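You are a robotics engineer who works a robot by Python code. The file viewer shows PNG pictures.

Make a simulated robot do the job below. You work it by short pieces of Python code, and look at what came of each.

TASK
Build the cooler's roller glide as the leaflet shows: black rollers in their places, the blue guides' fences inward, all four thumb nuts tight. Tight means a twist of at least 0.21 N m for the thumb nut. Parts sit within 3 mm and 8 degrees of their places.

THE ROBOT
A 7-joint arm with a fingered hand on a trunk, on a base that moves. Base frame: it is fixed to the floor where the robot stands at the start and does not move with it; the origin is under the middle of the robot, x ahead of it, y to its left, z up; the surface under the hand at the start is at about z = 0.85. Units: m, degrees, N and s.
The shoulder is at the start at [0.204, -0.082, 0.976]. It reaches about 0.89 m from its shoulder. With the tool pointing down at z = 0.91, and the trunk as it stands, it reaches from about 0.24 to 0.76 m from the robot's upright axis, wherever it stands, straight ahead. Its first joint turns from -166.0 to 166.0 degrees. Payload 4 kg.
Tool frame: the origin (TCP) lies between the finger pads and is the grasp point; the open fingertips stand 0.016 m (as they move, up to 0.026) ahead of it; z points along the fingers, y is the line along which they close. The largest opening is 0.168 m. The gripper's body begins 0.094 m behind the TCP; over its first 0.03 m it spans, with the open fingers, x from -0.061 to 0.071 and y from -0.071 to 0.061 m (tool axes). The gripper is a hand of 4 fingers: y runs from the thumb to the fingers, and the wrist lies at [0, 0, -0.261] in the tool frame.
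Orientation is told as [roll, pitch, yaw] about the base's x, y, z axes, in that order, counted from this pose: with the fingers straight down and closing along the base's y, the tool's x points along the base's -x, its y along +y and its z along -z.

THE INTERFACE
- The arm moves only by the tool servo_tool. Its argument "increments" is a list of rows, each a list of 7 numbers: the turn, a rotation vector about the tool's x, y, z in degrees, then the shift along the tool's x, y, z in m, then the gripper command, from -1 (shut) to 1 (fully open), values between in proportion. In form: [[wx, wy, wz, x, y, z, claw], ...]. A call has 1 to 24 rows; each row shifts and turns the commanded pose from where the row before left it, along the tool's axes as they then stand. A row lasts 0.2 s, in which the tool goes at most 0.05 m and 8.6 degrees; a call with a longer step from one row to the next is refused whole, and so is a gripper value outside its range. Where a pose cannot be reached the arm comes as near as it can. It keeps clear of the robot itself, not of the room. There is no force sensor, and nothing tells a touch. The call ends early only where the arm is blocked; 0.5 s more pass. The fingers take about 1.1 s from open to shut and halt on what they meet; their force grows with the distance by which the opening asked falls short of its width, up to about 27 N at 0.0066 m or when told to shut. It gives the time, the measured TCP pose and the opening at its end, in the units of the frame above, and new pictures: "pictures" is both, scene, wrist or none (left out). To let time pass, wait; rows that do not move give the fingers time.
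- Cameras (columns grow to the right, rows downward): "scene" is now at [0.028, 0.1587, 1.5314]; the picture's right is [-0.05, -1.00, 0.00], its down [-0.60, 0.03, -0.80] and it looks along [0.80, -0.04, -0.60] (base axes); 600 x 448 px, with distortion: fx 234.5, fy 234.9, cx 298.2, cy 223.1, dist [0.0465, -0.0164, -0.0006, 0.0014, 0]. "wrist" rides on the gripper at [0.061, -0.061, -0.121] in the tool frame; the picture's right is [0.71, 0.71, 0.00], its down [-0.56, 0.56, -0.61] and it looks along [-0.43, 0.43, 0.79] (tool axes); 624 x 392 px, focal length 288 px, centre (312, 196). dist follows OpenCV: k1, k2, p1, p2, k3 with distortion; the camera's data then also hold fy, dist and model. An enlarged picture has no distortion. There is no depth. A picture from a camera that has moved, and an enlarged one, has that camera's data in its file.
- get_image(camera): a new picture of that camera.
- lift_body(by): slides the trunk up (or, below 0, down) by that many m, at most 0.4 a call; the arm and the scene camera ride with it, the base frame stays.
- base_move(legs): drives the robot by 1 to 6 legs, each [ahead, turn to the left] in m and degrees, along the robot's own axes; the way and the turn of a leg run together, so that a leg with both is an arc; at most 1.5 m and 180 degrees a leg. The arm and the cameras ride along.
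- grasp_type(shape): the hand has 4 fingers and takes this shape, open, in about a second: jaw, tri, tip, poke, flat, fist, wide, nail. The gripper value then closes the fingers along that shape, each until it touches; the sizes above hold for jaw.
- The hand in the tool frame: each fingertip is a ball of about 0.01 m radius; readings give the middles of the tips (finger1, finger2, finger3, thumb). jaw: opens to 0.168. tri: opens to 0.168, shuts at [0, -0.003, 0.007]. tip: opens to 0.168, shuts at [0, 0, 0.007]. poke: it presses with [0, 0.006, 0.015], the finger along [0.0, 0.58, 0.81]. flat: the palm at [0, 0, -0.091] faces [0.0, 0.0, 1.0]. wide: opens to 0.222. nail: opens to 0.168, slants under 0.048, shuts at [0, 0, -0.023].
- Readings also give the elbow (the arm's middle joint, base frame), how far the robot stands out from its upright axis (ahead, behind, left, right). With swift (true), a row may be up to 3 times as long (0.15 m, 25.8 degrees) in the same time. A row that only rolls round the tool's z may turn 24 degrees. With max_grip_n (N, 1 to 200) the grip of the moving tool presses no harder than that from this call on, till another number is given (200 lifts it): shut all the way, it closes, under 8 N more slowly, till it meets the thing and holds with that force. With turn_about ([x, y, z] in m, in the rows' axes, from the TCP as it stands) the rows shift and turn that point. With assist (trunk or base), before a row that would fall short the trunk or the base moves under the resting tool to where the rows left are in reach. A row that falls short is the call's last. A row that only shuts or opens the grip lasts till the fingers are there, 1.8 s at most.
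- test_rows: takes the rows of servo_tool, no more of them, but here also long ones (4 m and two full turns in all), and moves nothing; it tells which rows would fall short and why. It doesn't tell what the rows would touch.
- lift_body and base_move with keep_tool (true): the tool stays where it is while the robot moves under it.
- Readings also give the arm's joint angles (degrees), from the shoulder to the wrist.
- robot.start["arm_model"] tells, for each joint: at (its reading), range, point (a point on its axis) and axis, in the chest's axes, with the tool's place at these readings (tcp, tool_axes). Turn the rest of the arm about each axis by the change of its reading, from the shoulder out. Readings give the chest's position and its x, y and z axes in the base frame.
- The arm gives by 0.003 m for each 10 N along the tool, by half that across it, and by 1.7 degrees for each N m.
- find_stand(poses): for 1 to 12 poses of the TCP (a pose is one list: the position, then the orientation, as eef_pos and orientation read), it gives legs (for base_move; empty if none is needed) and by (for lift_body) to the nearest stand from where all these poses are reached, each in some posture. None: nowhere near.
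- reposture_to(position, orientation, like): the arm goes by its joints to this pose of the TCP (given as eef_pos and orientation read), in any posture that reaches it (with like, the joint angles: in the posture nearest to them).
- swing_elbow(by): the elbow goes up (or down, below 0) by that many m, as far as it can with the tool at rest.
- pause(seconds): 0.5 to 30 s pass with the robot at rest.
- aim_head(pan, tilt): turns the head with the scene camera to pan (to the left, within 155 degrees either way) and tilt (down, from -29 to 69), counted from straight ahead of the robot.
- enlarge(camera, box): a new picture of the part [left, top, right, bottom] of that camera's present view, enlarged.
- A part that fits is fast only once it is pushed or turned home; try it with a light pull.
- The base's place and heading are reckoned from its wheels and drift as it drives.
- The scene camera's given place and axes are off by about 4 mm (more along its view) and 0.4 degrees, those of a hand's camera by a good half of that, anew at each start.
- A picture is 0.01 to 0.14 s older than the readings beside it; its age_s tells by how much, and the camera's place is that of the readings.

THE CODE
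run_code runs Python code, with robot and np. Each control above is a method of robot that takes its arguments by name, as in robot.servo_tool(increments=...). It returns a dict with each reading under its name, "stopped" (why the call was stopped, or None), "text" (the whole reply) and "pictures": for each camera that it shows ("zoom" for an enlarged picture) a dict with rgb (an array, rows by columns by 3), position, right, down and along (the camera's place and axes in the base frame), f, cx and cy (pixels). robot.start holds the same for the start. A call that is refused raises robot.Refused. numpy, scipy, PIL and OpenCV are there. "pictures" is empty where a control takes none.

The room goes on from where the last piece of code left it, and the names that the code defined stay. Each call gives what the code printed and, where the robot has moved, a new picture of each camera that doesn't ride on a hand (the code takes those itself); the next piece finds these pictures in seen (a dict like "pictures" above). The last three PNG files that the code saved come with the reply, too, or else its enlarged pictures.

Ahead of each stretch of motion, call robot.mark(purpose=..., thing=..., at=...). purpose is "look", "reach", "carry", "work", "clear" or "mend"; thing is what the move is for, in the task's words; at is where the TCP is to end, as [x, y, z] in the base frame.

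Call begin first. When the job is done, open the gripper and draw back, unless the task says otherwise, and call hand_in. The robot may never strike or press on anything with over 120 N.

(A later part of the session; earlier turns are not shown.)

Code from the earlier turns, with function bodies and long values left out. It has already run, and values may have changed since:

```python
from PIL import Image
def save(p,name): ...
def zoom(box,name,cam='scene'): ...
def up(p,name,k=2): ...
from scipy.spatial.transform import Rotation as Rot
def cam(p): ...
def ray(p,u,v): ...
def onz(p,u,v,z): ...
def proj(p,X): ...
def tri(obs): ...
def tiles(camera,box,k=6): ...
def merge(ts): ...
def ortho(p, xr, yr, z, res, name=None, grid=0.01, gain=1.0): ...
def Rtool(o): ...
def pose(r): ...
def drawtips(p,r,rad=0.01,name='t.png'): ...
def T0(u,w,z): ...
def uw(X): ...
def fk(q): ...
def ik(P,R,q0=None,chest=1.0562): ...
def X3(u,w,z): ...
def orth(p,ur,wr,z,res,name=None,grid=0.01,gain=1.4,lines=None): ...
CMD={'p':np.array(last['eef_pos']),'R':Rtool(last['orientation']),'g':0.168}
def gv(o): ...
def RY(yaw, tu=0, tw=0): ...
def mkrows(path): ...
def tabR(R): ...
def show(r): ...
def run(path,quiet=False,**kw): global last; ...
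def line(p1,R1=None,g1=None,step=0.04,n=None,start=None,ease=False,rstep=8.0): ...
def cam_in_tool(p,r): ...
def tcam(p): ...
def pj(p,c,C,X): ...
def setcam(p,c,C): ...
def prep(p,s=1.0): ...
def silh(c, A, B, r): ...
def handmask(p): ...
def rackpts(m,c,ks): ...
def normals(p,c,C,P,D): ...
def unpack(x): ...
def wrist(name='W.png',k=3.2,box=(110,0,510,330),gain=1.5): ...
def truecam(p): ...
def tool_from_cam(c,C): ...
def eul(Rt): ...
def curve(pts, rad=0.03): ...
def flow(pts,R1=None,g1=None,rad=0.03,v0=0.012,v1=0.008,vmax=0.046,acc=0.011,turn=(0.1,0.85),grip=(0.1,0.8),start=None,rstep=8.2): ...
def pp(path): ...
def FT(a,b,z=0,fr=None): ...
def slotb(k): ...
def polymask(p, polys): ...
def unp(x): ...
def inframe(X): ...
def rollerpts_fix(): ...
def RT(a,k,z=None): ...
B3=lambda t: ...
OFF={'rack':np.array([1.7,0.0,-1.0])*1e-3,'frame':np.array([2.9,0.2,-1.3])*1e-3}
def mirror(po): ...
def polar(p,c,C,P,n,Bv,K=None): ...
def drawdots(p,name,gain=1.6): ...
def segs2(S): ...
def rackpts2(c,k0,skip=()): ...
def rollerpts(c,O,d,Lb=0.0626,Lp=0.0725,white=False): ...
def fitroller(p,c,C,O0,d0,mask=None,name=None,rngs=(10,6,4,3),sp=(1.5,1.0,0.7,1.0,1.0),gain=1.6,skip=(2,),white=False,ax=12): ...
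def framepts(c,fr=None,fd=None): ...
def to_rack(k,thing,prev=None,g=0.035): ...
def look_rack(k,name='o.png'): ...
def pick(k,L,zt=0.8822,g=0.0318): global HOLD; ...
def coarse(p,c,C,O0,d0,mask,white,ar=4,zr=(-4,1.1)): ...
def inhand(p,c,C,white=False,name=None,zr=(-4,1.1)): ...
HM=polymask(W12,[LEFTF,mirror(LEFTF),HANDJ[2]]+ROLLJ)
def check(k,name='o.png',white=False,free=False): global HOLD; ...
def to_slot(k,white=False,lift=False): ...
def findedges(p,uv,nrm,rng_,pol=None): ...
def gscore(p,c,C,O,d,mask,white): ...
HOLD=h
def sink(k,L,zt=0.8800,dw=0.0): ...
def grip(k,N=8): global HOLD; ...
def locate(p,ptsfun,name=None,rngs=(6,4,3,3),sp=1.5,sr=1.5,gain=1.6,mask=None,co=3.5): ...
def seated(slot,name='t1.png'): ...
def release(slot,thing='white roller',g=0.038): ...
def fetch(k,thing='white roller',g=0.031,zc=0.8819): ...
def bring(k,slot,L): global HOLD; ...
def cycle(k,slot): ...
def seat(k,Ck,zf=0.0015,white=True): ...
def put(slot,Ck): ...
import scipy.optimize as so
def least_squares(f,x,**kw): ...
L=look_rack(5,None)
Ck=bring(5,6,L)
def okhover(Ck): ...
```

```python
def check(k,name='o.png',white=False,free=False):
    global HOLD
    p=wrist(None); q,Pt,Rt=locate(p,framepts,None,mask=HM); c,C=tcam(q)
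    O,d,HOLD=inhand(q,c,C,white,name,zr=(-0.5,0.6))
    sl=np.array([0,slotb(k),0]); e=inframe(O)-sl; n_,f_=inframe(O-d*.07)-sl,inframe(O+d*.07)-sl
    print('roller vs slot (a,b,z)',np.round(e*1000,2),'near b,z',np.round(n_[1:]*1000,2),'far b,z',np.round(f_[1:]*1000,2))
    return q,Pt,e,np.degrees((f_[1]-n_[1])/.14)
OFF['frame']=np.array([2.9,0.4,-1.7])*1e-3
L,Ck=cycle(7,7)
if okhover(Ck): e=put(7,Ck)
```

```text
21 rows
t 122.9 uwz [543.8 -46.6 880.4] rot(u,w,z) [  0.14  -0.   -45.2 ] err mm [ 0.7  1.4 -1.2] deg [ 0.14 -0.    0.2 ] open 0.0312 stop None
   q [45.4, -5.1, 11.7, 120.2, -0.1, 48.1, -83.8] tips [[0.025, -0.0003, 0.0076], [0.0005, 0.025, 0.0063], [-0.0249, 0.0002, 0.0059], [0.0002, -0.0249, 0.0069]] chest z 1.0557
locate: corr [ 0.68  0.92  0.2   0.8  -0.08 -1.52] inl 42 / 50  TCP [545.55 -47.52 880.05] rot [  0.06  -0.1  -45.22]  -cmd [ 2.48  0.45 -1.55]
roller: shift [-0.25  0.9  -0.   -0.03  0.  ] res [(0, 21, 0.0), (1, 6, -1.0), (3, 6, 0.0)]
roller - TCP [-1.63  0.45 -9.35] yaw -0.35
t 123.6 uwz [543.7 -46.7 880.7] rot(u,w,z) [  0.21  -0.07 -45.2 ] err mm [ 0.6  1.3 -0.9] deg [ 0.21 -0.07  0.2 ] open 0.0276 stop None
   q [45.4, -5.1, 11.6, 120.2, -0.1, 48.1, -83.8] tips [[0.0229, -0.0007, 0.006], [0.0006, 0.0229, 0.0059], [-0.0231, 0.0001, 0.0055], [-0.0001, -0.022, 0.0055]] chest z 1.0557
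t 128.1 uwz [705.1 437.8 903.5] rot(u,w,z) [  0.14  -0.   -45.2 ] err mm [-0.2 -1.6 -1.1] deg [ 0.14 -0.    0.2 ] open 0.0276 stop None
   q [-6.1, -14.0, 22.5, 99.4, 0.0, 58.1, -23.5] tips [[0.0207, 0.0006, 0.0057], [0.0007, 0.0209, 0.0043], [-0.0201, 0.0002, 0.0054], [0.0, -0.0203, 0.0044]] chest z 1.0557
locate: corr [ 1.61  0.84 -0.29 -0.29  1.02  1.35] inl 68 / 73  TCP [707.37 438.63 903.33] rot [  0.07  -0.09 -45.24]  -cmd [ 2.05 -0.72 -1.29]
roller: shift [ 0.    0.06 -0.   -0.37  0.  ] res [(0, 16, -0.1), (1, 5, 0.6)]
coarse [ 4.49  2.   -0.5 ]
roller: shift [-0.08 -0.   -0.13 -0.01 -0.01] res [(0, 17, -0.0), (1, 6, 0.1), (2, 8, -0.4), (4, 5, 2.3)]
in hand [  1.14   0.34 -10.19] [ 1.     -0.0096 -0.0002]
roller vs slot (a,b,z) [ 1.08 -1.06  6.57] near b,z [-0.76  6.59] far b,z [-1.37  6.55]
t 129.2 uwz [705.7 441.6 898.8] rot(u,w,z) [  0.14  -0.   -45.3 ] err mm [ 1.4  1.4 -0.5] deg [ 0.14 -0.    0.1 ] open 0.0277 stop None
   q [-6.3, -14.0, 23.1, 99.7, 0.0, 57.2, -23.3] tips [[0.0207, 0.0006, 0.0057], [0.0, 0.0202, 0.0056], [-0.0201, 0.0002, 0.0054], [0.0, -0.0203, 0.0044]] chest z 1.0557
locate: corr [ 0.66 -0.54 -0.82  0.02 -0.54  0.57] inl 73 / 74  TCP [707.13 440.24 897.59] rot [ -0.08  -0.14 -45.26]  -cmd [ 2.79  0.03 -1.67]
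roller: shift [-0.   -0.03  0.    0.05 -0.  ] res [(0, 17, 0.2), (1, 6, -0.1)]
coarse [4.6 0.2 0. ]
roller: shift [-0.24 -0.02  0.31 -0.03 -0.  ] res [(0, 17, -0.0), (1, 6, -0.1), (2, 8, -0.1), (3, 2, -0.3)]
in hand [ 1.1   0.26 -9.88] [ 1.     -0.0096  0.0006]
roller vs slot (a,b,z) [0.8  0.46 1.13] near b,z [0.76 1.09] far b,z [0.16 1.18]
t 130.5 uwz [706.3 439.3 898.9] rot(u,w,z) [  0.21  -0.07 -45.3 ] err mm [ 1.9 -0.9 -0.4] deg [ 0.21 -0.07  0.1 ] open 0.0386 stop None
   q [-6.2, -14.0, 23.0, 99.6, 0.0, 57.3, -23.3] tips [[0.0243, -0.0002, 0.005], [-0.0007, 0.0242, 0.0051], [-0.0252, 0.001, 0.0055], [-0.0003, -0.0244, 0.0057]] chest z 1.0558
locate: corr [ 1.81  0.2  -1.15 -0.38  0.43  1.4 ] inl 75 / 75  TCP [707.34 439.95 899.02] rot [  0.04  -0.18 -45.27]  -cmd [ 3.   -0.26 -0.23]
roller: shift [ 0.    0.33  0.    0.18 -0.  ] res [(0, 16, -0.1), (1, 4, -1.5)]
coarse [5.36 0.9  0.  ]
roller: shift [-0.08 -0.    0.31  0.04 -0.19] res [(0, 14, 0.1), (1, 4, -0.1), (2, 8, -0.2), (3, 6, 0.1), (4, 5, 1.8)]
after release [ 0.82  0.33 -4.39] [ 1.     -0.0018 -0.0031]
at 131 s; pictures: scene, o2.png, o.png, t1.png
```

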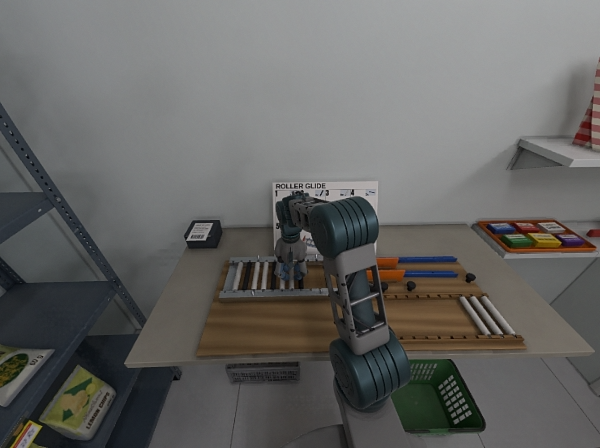

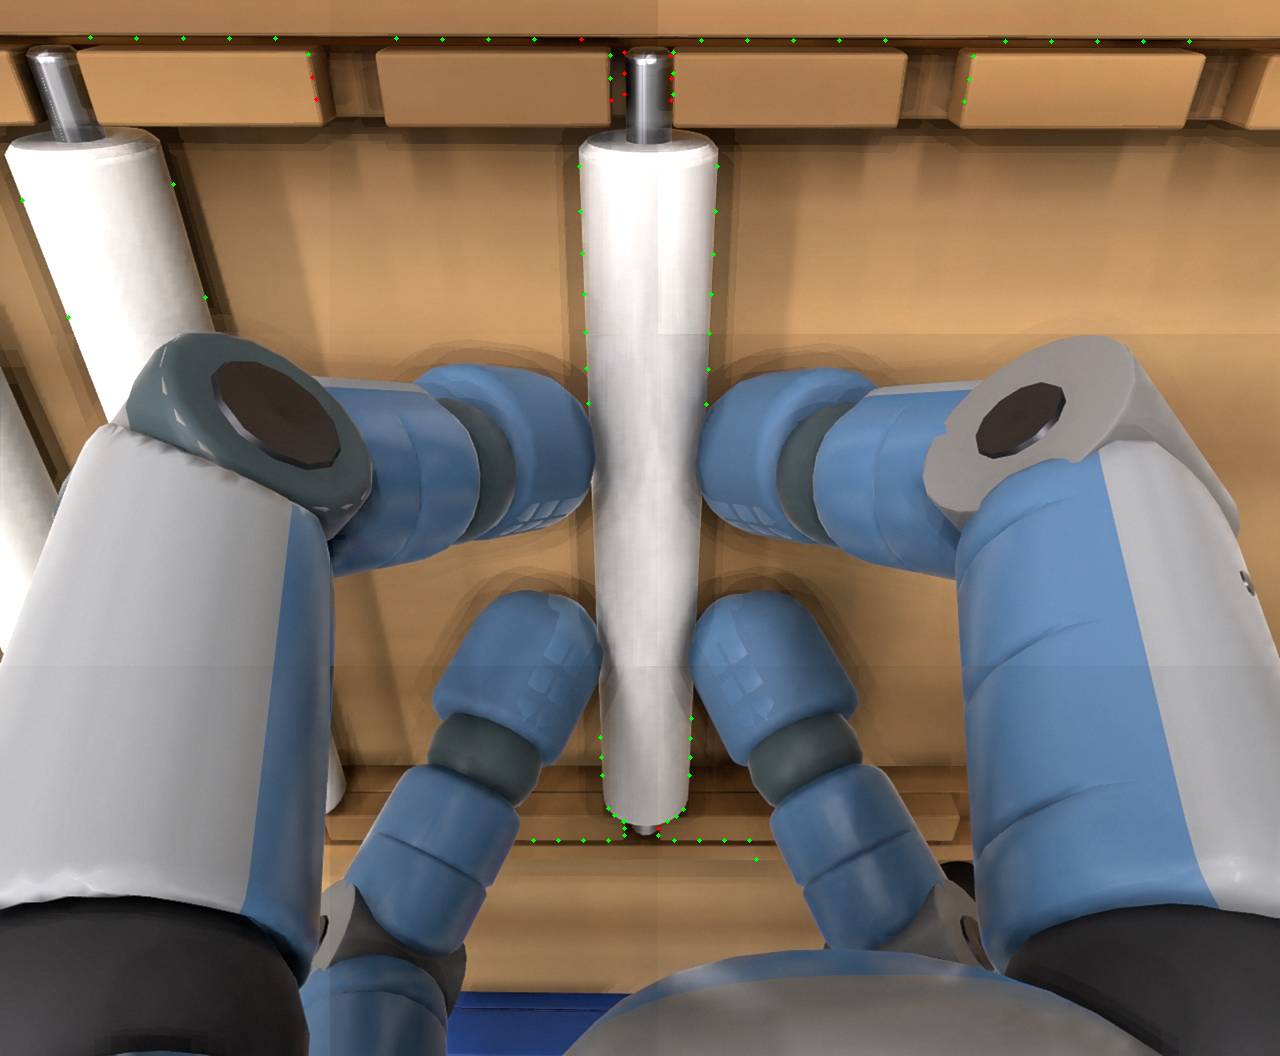

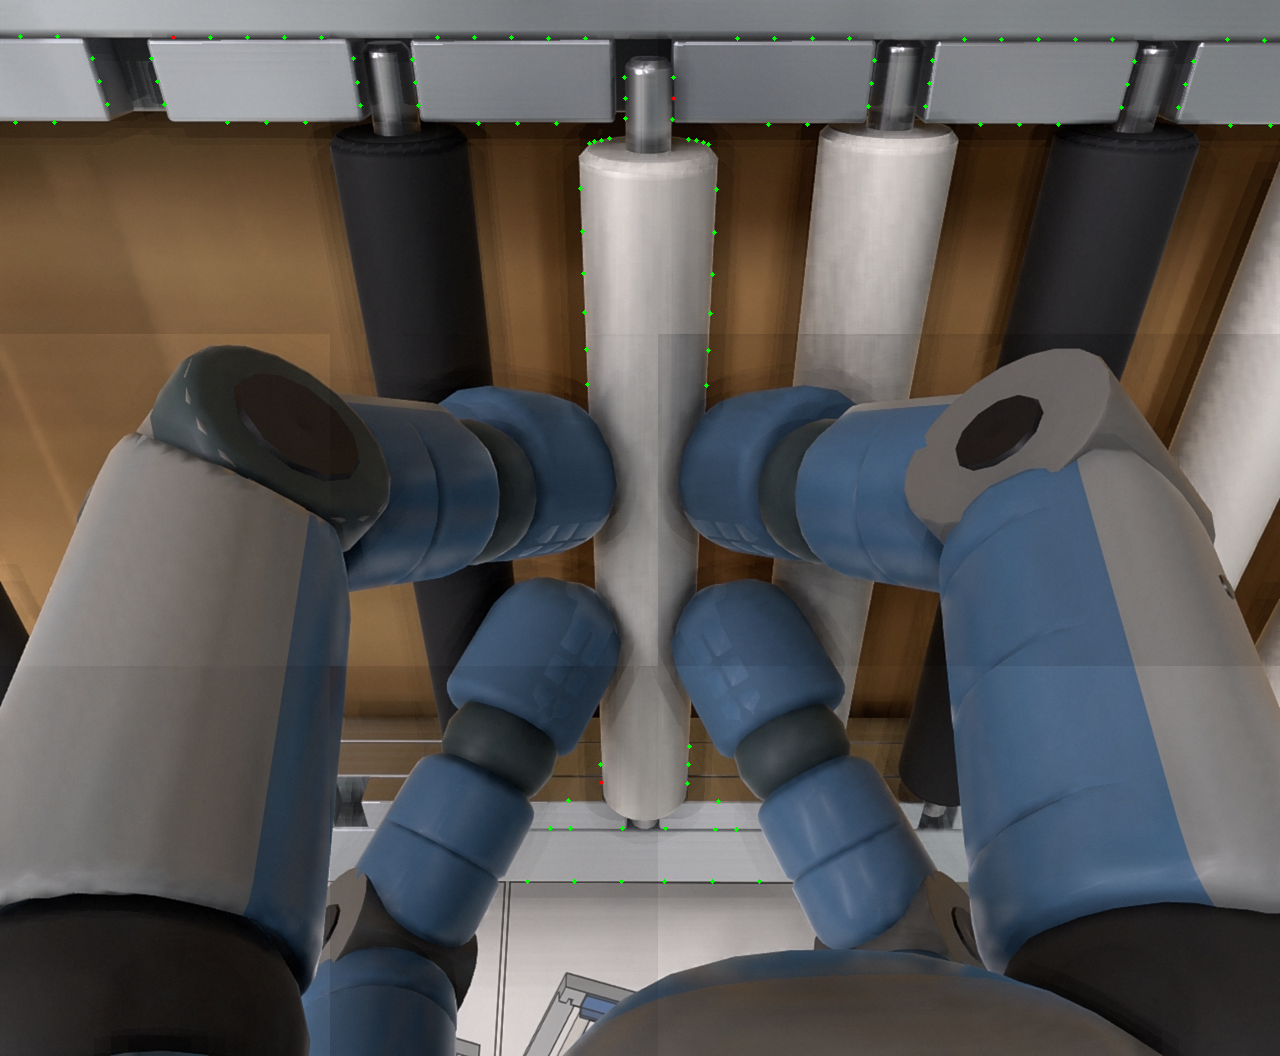

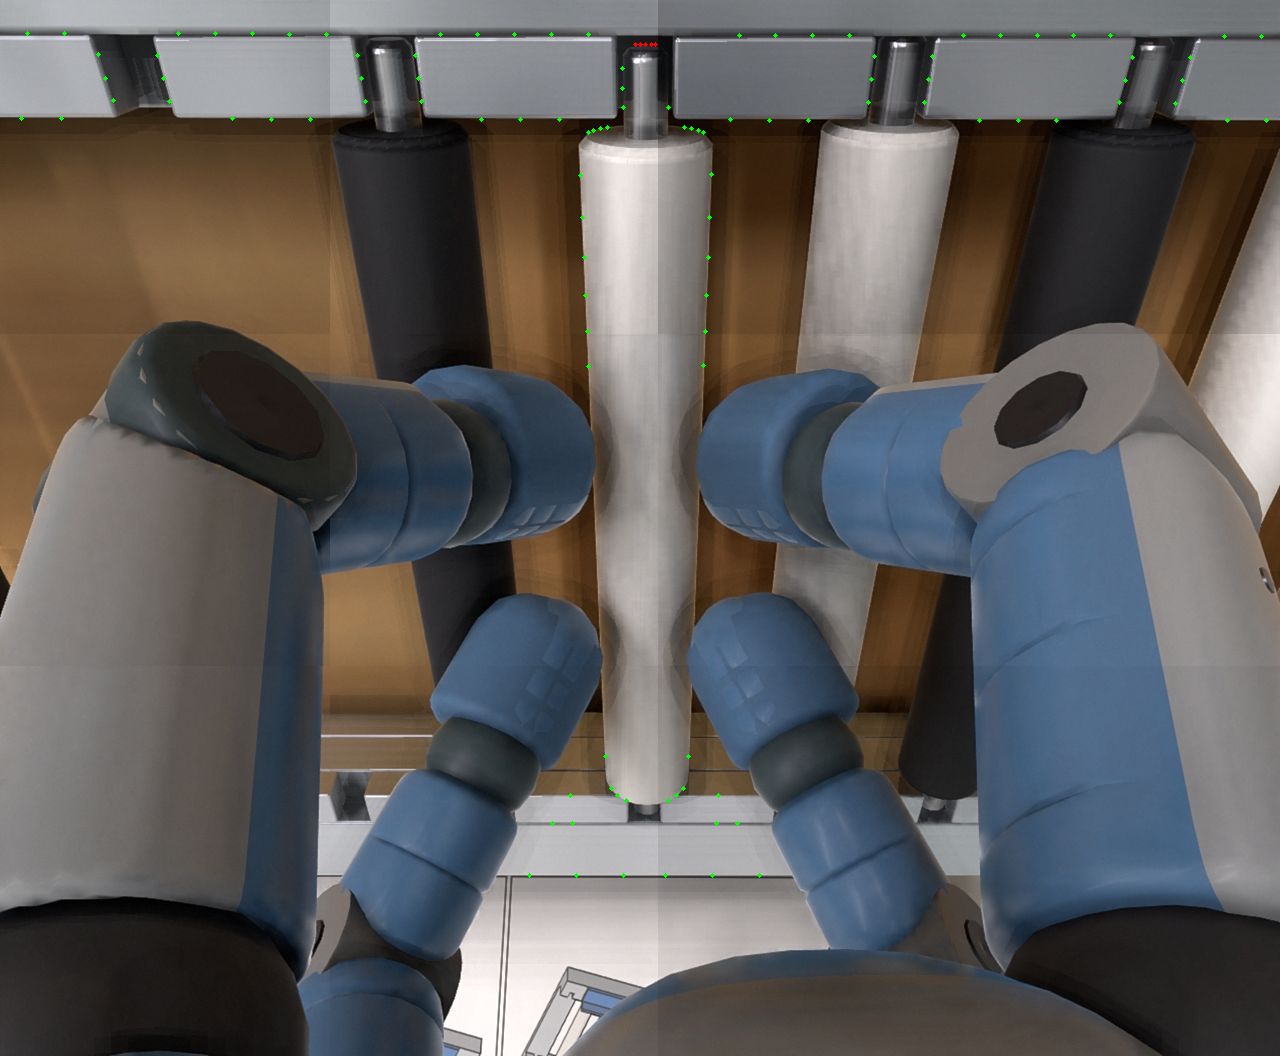

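```python
def seat(k,Ck,zf=0.0015,white=True):
    q,Pt,e,yw=Ck
    p1=CMD['p']+B3([-(e[0]+0.0001),-e[1]*0.75,0]); R1=CMD['R'] if abs(yw)<0.3 else Rot.from_rotvec([0,0,-np.radians(yw)*.8]).as_matrix()@CMD['R']
    dz=zf-e[2]; path=[(p1+[0,0,z],R1,CMD['g']) for z in (-0.001,-0.001+(dz+.001)*.6,dz)]
    run(path); return check(k,white=white,free=False)
L,Ck=cycle(9,9)
if okhover(Ck): e=put(9,Ck)
```

```text
21 rows
t 135.1 uwz [ 544.2 -117.6  880. ] rot(u,w,z) [  0.21  -0.07 -45.3 ] err mm [ 1.5  1.4 -1.6] deg [ 0.21 -0.07  0.1 ] open 0.0309 stop None
   q [49.3, -2.2, 20.5, 107.5, -0.1, 52.0, -90.5] tips [[0.025, 0.0, 0.0061], [-0.0006, 0.0249, 0.0071], [-0.0257, 0.0, 0.0064], [0.0, -0.0248, 0.0065]] chest z 1.0557
locate: corr [-0.15  0.17  0.88  0.73  0.45  0.24] inl 47 / 58  TCP [ 543.4  -118.34  881.34] rot [  0.09  -0.11 -45.18]  -cmd [ 0.72  0.64 -0.26]
roller: shift [ 0.63  0.78 -0.    0.06 -0.  ] res [(0, 19, -0.1), (1, 6, -0.1), (3, 6, 1.8), (4, 5, 0.1)]
roller - TCP [  1.01   0.14 -10.65] yaw -0.27
t 135.9 uwz [ 544.3 -117.7  880.1] rot(u,w,z) [  0.14  -0.   -45.2 ] err mm [ 1.6  1.3 -1.5] deg [ 0.14 -0.    0.2 ] open 0.0249 stop None
   q [49.2, -2.2, 20.5, 107.4, -0.1, 52.1, -90.5] tips [[0.0219, -0.0008, 0.0066], [0.0, 0.0219, 0.0071], [-0.0232, -0.0005, 0.0073], [-0.0002, -0.0231, 0.0074]] chest z 1.0557
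t 140.2 uwz [706.6 376.1 906.2] rot(u,w,z) [  0.14  -0.   -45.2 ] err mm [3.3 0.7 0.3] deg [ 0.14 -0.    0.16] open 0.0259 stop None
   q [-0.6, -13.0, 19.2, 104.0, 0.0, 56.8, -29.9] tips [[0.0217, 0.0004, 0.0054], [0.0001, 0.0218, 0.0058], [-0.022, -0.0003, 0.0062], [0.0002, -0.022, 0.0068]] chest z 1.0557
locate: corr [ 0.88 -0.24 -1.    0.31  1.03  1.02] inl 69 / 73  TCP [706.79 376.13 904.26] rot [ -0.08  -0.04 -45.23]  -cmd [ 3.55  0.76 -1.67]
roller: shift [ 0.    0.05  0.   -0.26 -0.  ] res [(0, 16, 0.0), (1, 6, -0.1)]
coarse [ 5.19  0.4  -0.5 ]
roller: shift [-0.05 -0.02  0.06  0.01 -0.03] res [(0, 16, -0.1), (1, 6, 0.0), (2, 8, -0.4), (3, 6, 0.0), (4, 5, 1.4)]
in hand [  1.31   0.29 -11.29] [ 1.     -0.0078 -0.0016]
roller vs slot (a,b,z) [1.01 0.38 6.39] near b,z [0.55 6.51] far b,z [0.2  6.28]
t 141.0 uwz [704.1 374.2 898. ] rot(u,w,z) [  0.14  -0.   -45.3 ] err mm [ 2.  -0.9 -2.7] deg [ 0.14 -0.    0.06] open 0.0259 stop None
   q [-0.5, -13.1, 19.4, 104.9, 0.0, 55.7, -29.9] tips [[0.0217, 0.0004, 0.0054], [0.0001, 0.0218, 0.0058], [-0.022, -0.0003, 0.0062], [0.0002, -0.022, 0.0068]] chest z 1.0557
locate: corr [ 0.93  0.12 -0.63  0.51 -0.11  0.11] inl 71 / 73  TCP [705.06 375.74 899.37] rot [ -0.09  -0.2  -45.24]  -cmd [ 2.93  0.65 -1.37]
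roller: shift [-0.   -0.02  0.   -0.02 -0.  ] res [(0, 16, -0.0), (1, 6, -0.0)]
coarse [3.91 0.   0.  ]
roller: shift [-0.05  0.    0.06  0.03 -0.03] res [(0, 16, -0.1), (1, 6, -0.0), (2, 8, -0.1), (3, 4, 0.1)]
in hand [  1.29   0.27 -11.23] [ 1.     -0.0077  0.0008]
roller vs slot (a,b,z) [-0.74 -0.04  1.56] near b,z [0.13 1.51] far b,z [-0.22  1.61]
t 142.3 uwz [703.7 373.6 899.5] rot(u,w,z) [  0.07  -0.07 -45.5 ] err mm [ 1.6 -1.5 -1.2] deg [ 0.07 -0.07 -0.14] open 0.0382 stop None
   q [-0.4, -13.1, 19.3, 104.9, 0.0, 55.8, -29.9] tips [[0.0276, 0.0003, 0.0065], [-0.0003, 0.028, 0.0057], [-0.0281, -0.0006, 0.0072], [0.0004, -0.0275, 0.0074]] chest z 1.0558
locate: corr [ 0.81  0.02 -1.1   0.02 -0.62  0.76] inl 74 / 75  TCP [705.29 373.5  900.09] rot [  0.06  -0.19 -45.42]  -cmd [ 3.15 -1.58 -0.64]
roller: shift [-0.   -0.57  0.    0.07 -0.  ] res [(0, 15, 0.3), (1, 6, 0.4)]
coarse [ 4.   1.3 -1. ]
roller: shift [ 0.29 -0.02  0.1   0.   -0.3 ] res [(0, 15, 0.2), (1, 6, -0.2), (2, 6, -0.7), (3, 6, 0.3), (4, 5, 0.2)]
after release [ 1.59 -0.59 -5.6 ] [ 1.     -0.0042 -0.0048]
at 143 s; pictures: scene, o2.png, o.png, t1.png
```

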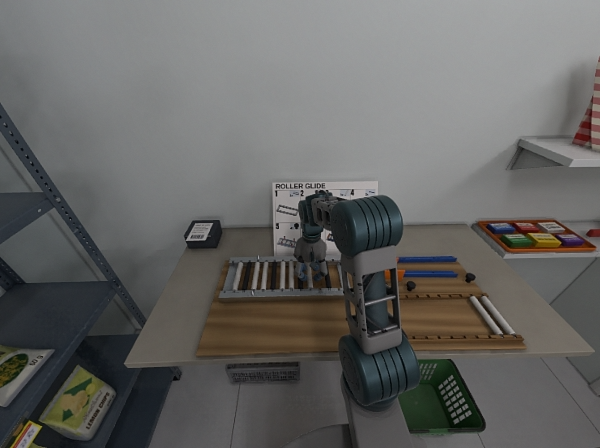

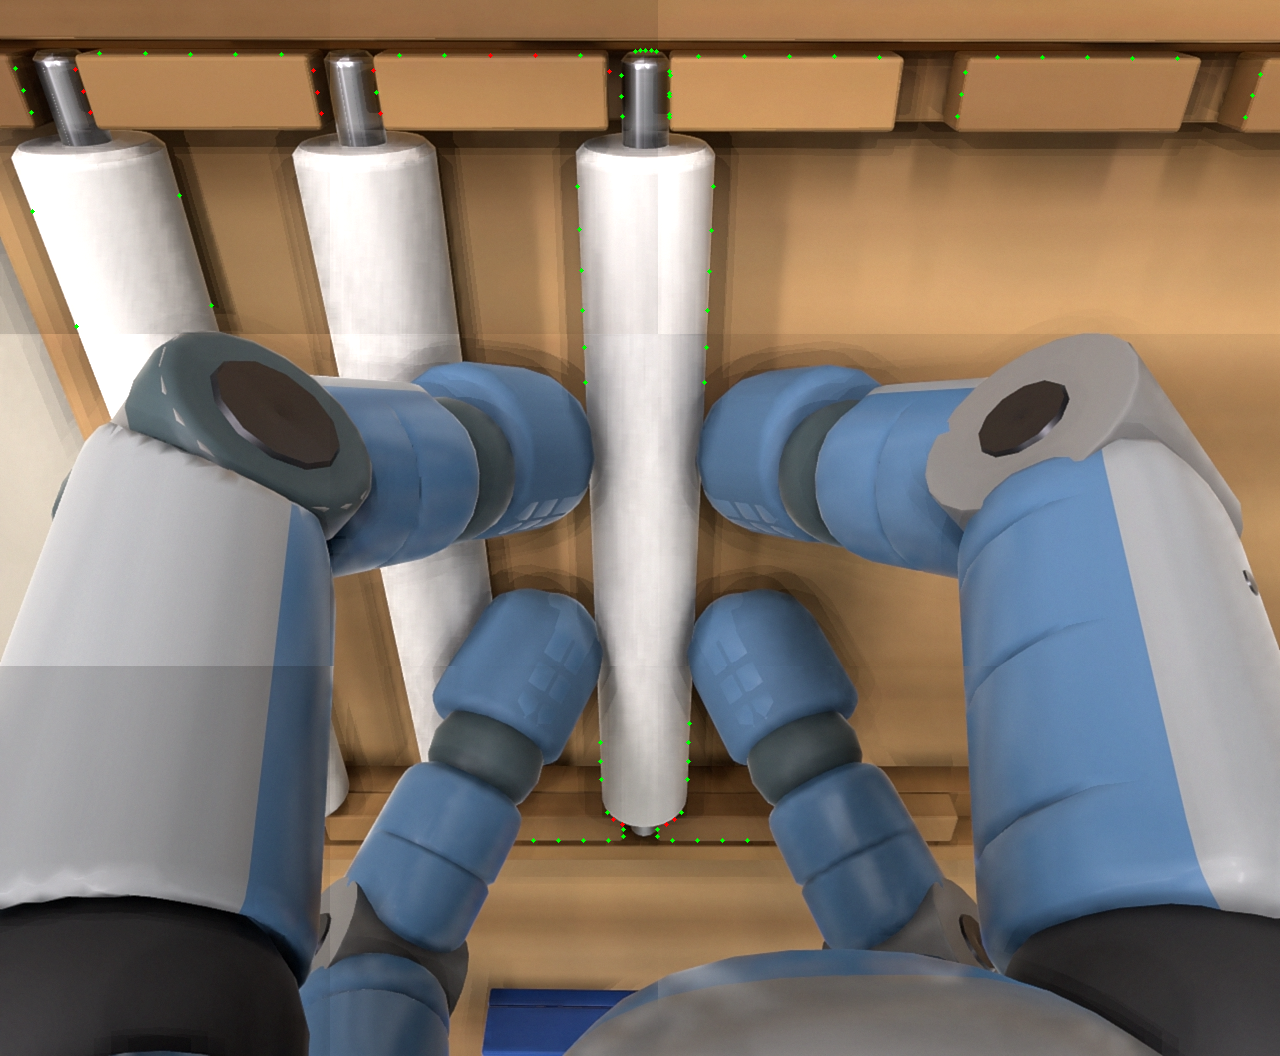

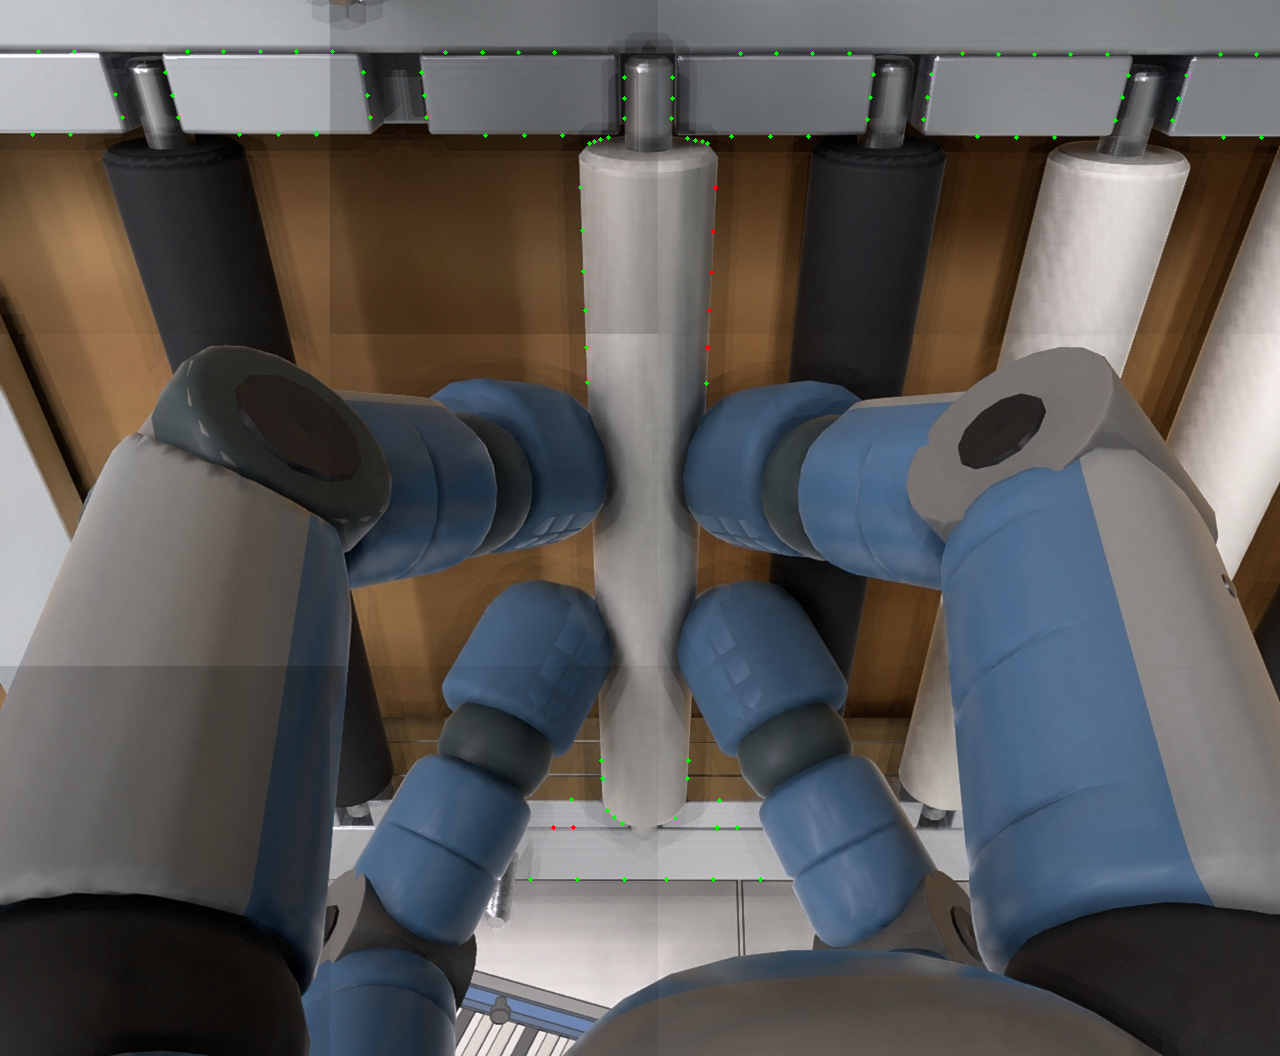

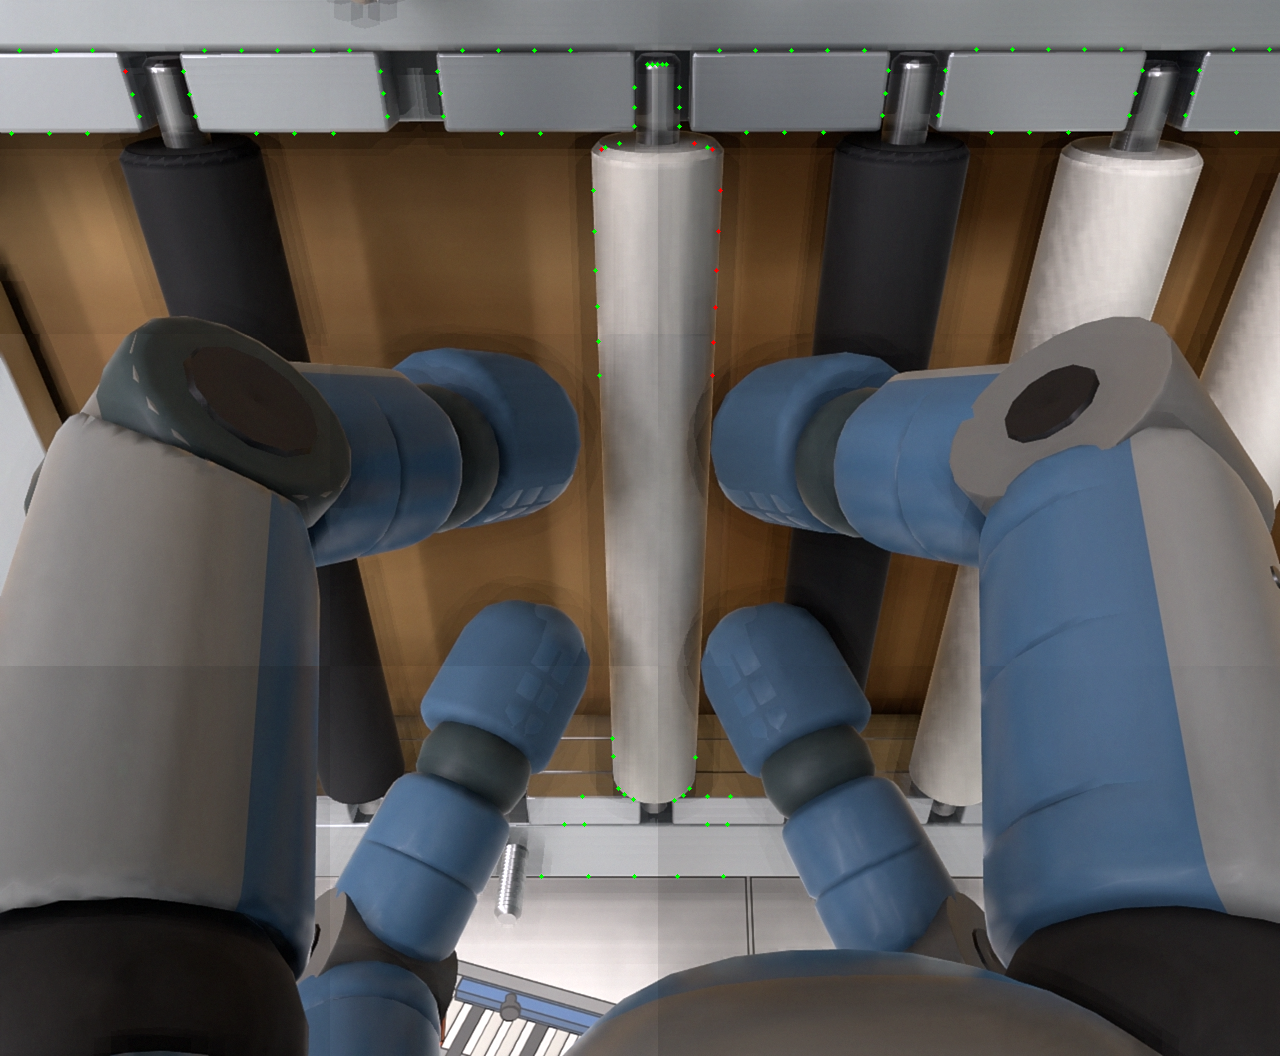

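```python
def seat(k,Ck,zf=0.0015,white=True):
    q,Pt,e,yw=Ck
    p1=CMD['p']+B3([-e[0]*0.75,-e[1]*0.75,0]); R1=CMD['R'] if abs(yw)<0.3 else Rot.from_rotvec([0,0,-np.radians(yw)*.8]).as_matrix()@CMD['R']
    dz=zf-e[2]; path=[(p1+[0,0,z],R1,CMD['g']) for z in (-0.001,-0.001+(dz+.001)*.6,dz)]
    run(path); return check(k,white=white,free=False)
OFF['frame']=np.array([3.3,0.4,-1.7])*1e-3
L,Ck=cycle(10,10)
if okhover(Ck): e=put(10,Ck)
```

```text
21 rows
t 147.2 uwz [ 544.7 -154.   881.4] rot(u,w,z) [  0.     0.14 -45.3 ] err mm [ 2.2  0.5 -0.2] deg [0.   0.14 0.1 ] open 0.0301 stop None
   q [50.6, -0.5, 25.5, 99.7, -0.1, 54.8, -93.6] tips [[0.0258, 0.0001, 0.0069], [-0.0003, 0.0247, 0.0074], [-0.0259, 0.0006, 0.0068], [-0.0002, -0.0245, 0.0073]] chest z 1.0557
locate: corr [-0.76  0.39  0.93 -0.24 -1.05  0.09] inl 35 / 48  TCP [ 542.65 -154.67  881.31] rot [ -0.04  -0.12 -45.32]  -cmd [ 0.18 -0.18 -0.29]
roller: shift [ 1.47 -0.04  0.   -0.21 -0.  ] res [(0, 20, 0.1), (1, 6, -0.3), (3, 1, 2.6), (4, 5, 0.1)]
roller - TCP [  2.39   0.14 -10.61] yaw -0.51
t 148.1 uwz [ 544.6 -154.   881.1] rot(u,w,z) [  0.07   0.07 -45.2 ] err mm [ 2.1  0.5 -0.5] deg [0.07 0.07 0.2 ] open 0.0265 stop None
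   q [50.6, -0.5, 25.5, 99.8, -0.1, 54.7, -93.7] tips [[0.022, -0.0004, 0.0074], [0.0005, 0.0219, 0.0061], [-0.0209, -0.0003, 0.0061], [-0.0007, -0.0219, 0.0058]] chest z 1.0557
t 152.3 uwz [703.5 344.5 905.4] rot(u,w,z) [  0.     0.14 -45.2 ] err mm [ 1.3  1.1 -0.5] deg [0.   0.14 0.3 ] open 0.0268 stop None
   q [2.0, -12.1, 17.8, 106.0, 0.0, 56.3, -33.4] tips [[0.0215, 0.0005, 0.0049], [-0.0002, 0.0211, 0.005], [-0.021, 0.0, 0.0063], [0.0002, -0.021, 0.0065]] chest z 1.0557
locate: corr [ 1.75 -0.48 -0.52 -0.13  0.04  0.11] inl 70 / 70  TCP [704.55 344.43 904.84] rot [ -0.05   0.03 -45.22]  -cmd [ 2.42  1.09 -1.05]
roller: shift [ 0.   -0.14  0.   -0.6  -0.  ] res [(0, 17, -0.0), (1, 6, 0.0)]
coarse [ 4.63  0.6  -0.5 ]
roller: shift [ 0.05  0.   -0.57  0.01 -0.06] res [(0, 17, -0.2), (1, 6, -0.1), (2, 8, -0.2), (3, 6, 0.3), (4, 5, 1.8)]
in hand [  2.15   0.16 -11.89] [ 0.9999 -0.0105 -0.0034]
roller vs slot (a,b,z) [-0.23  0.54  6.38] near b,z [0.91 6.62] far b,z [0.18 6.14]
t 153.3 uwz [703.1 341.9 900.4] rot(u,w,z) [  0.07   0.07 -45.2 ] err mm [ 0.8 -1.  -0.3] deg [0.07 0.07 0.06] open 0.0276 stop None
   q [2.2, -12.1, 18.2, 106.4, 0.0, 55.3, -33.6] tips [[0.0196, 0.0, 0.0054], [-0.0002, 0.0211, 0.005], [-0.0207, 0.0003, 0.0048], [0.0002, -0.021, 0.0065]] chest z 1.0557
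locate: corr [ 0.42 -0.29 -0.76 -0.34 -1.36  0.76] inl 71 / 71  TCP [704.98 342.9  900.06] rot [ -0.    -0.15 -45.23]  -cmd [ 2.67 -0.03 -0.65]
roller: shift [ 0.    0.03  0.    0.14 -0.  ] res [(0, 16, -0.0), (1, 6, 0.0)]
coarse [5.2 0.  0. ]
roller: shift [-0.02  0.01  0.11  0.01 -0.02] res [(0, 16, 0.1), (1, 6, -0.1), (2, 8, -0.3), (3, 5, 0.1), (4, 5, 1.5)]
in hand [  2.16   0.21 -11.77] [ 1.     -0.0081 -0.0008]
roller vs slot (a,b,z) [ 0.22 -0.93  1.72] near b,z [-0.73  1.77] far b,z [-1.13  1.66]
t 154.6 uwz [704.9 344.1 901.9] rot(u,w,z) [ -0.    0.  -45.2] err mm [2.6 1.2 1.2] deg [0.   0.   0.06] open 0.0362 stop None
   q [2.1, -12.1, 18.2, 106.2, 0.0, 55.5, -33.5] tips [[0.0262, -0.0004, 0.006], [0.0001, 0.0263, 0.0065], [-0.0265, -0.0009, 0.0058], [-0.0003, -0.0258, 0.0067]] chest z 1.0558
locate: corr [ 1.18  0.82  0.25  0.04 -0.87 -0.02] inl 70 / 71  TCP [705.48 343.97 901.01] rot [ -0.05  -0.18 -45.23]  -cmd [3.18 1.03 0.3 ]
roller: shift [-0.   -0.02  0.   -0.15 -0.  ] res [(0, 14, 0.1), (1, 1, -3.3)]
coarse [ 4.4  0.7 -1. ]
roller: shift [-0.03 -0.    0.32  0.04 -0.19] res [(0, 14, 0.1), (1, 4, 0.1), (2, 5, 0.5), (3, 6, -0.0)]
after release [ 0.67 -0.03 -5.38] [ 1.    -0.007 -0.003]
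at 155 s; pictures: scene, o2.png, o.png, t1.png
```

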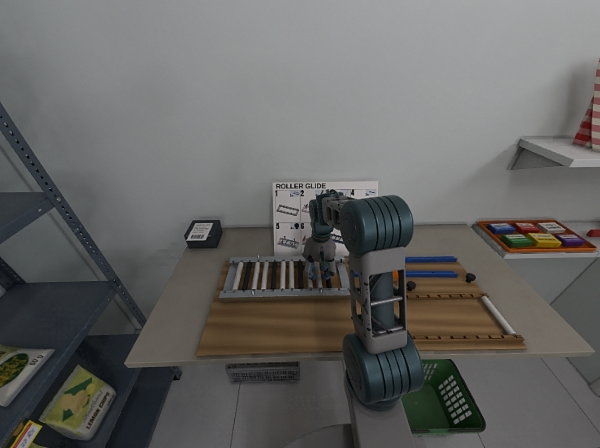

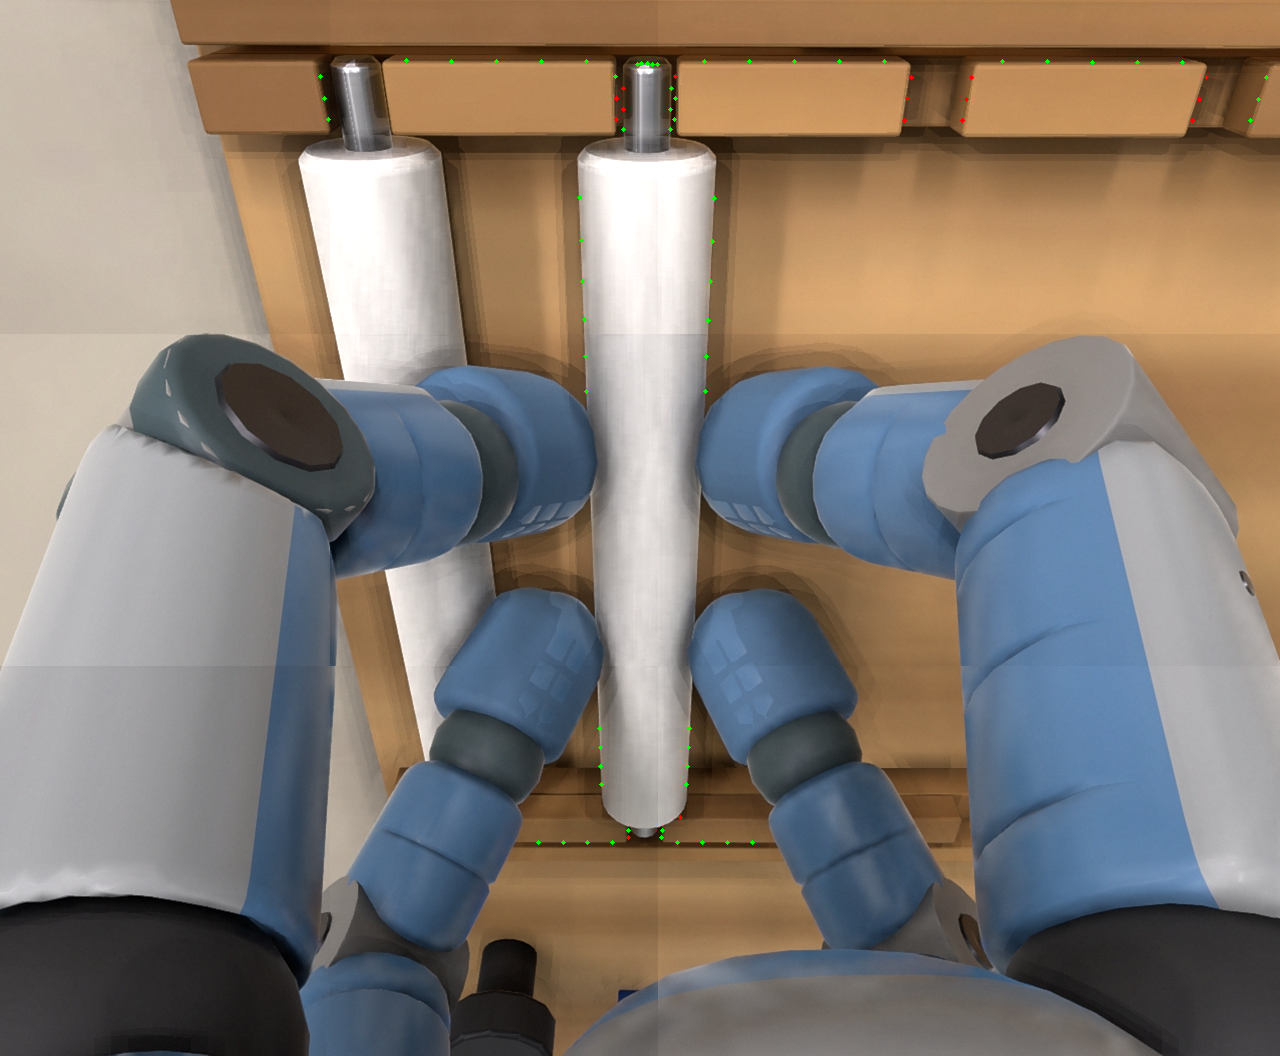

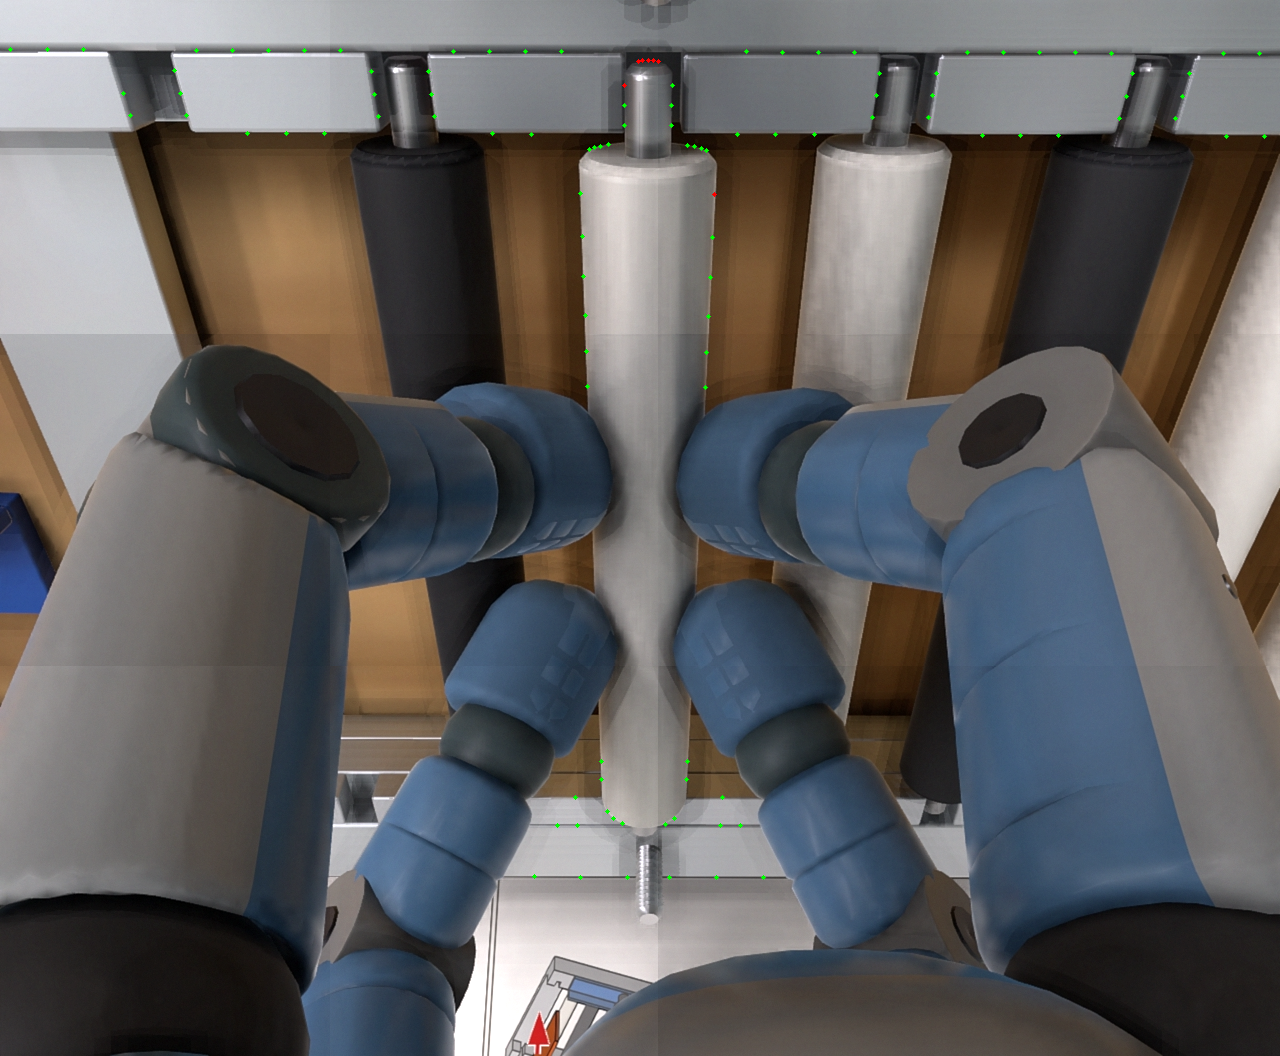

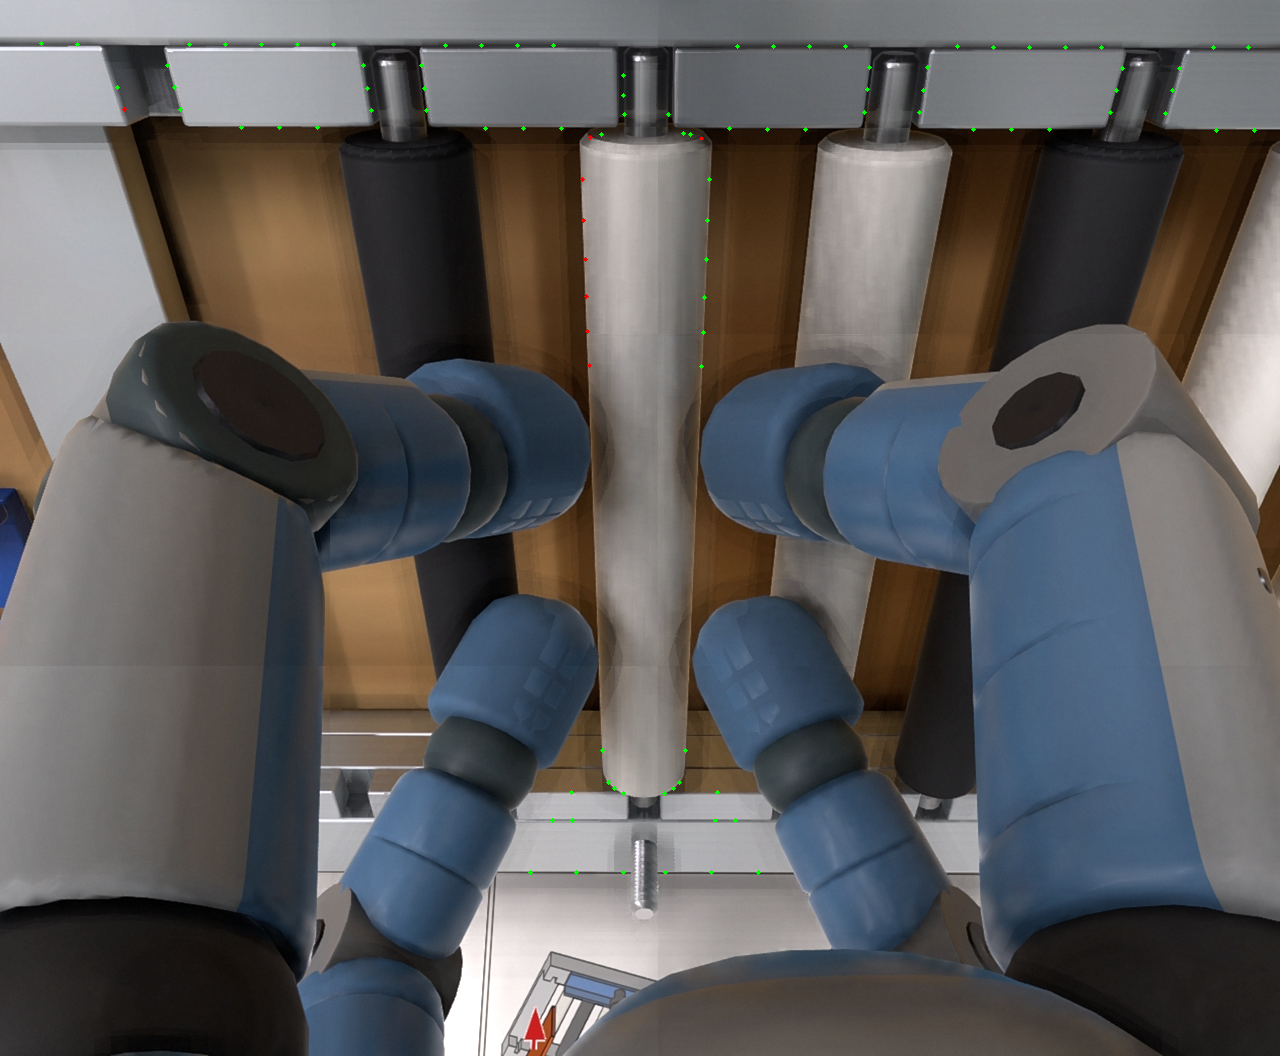

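```python
S5=merge(tiles('scene',[385,245,490,300]))
OFF['rack']=np.array([0.4,0.0,-0.4])*1e-3
L=fetch(11)
S6=merge(tiles('scene',[205,245,420,305])); Image.fromarray(np.clip(S6['rgb']*1.4,0,255).astype(np.uint8)).save('t1.png')
Image.fromarray(np.clip(S5['rgb']*1.4,0,255).astype(np.uint8)).save('t2.png')
```

```text
21 rows
t 159.2 uwz [ 543.7 -189.4  880.4] rot(u,w,z) [  0.07   0.07 -45.2 ] err mm [ 0.7  0.6 -1.2] deg [0.07 0.07 0.2 ] open 0.0291 stop None
   q [51.7, 1.0, 31.0, 91.0, -0.1, 58.0, -96.3] tips [[0.0247, -0.0002, 0.0069], [0.0002, 0.0251, 0.0064], [-0.0251, 0.0, 0.0075], [-0.0005, -0.0249, 0.0075]] chest z 1.0557
locate: corr [ 0.04 -0.81 -0.5  -0.16 -0.2   0.99] inl 27 / 36  TCP [ 543.45 -190.23  880.97] rot [  0.02  -0.11 -45.29]  -cmd [ 0.47 -0.24 -0.63]
roller: shift [-0.24  0.03 -0.    0.06 -0.  ] res [(0, 20, 0.1), (1, 6, -0.2), (3, 6, 0.5), (4, 5, 0.1)]
roller - TCP [ -0.31   0.27 -10.27] yaw -0.27
at 159 s; pictures: scene, o2.png, t1.png, t2.png
```

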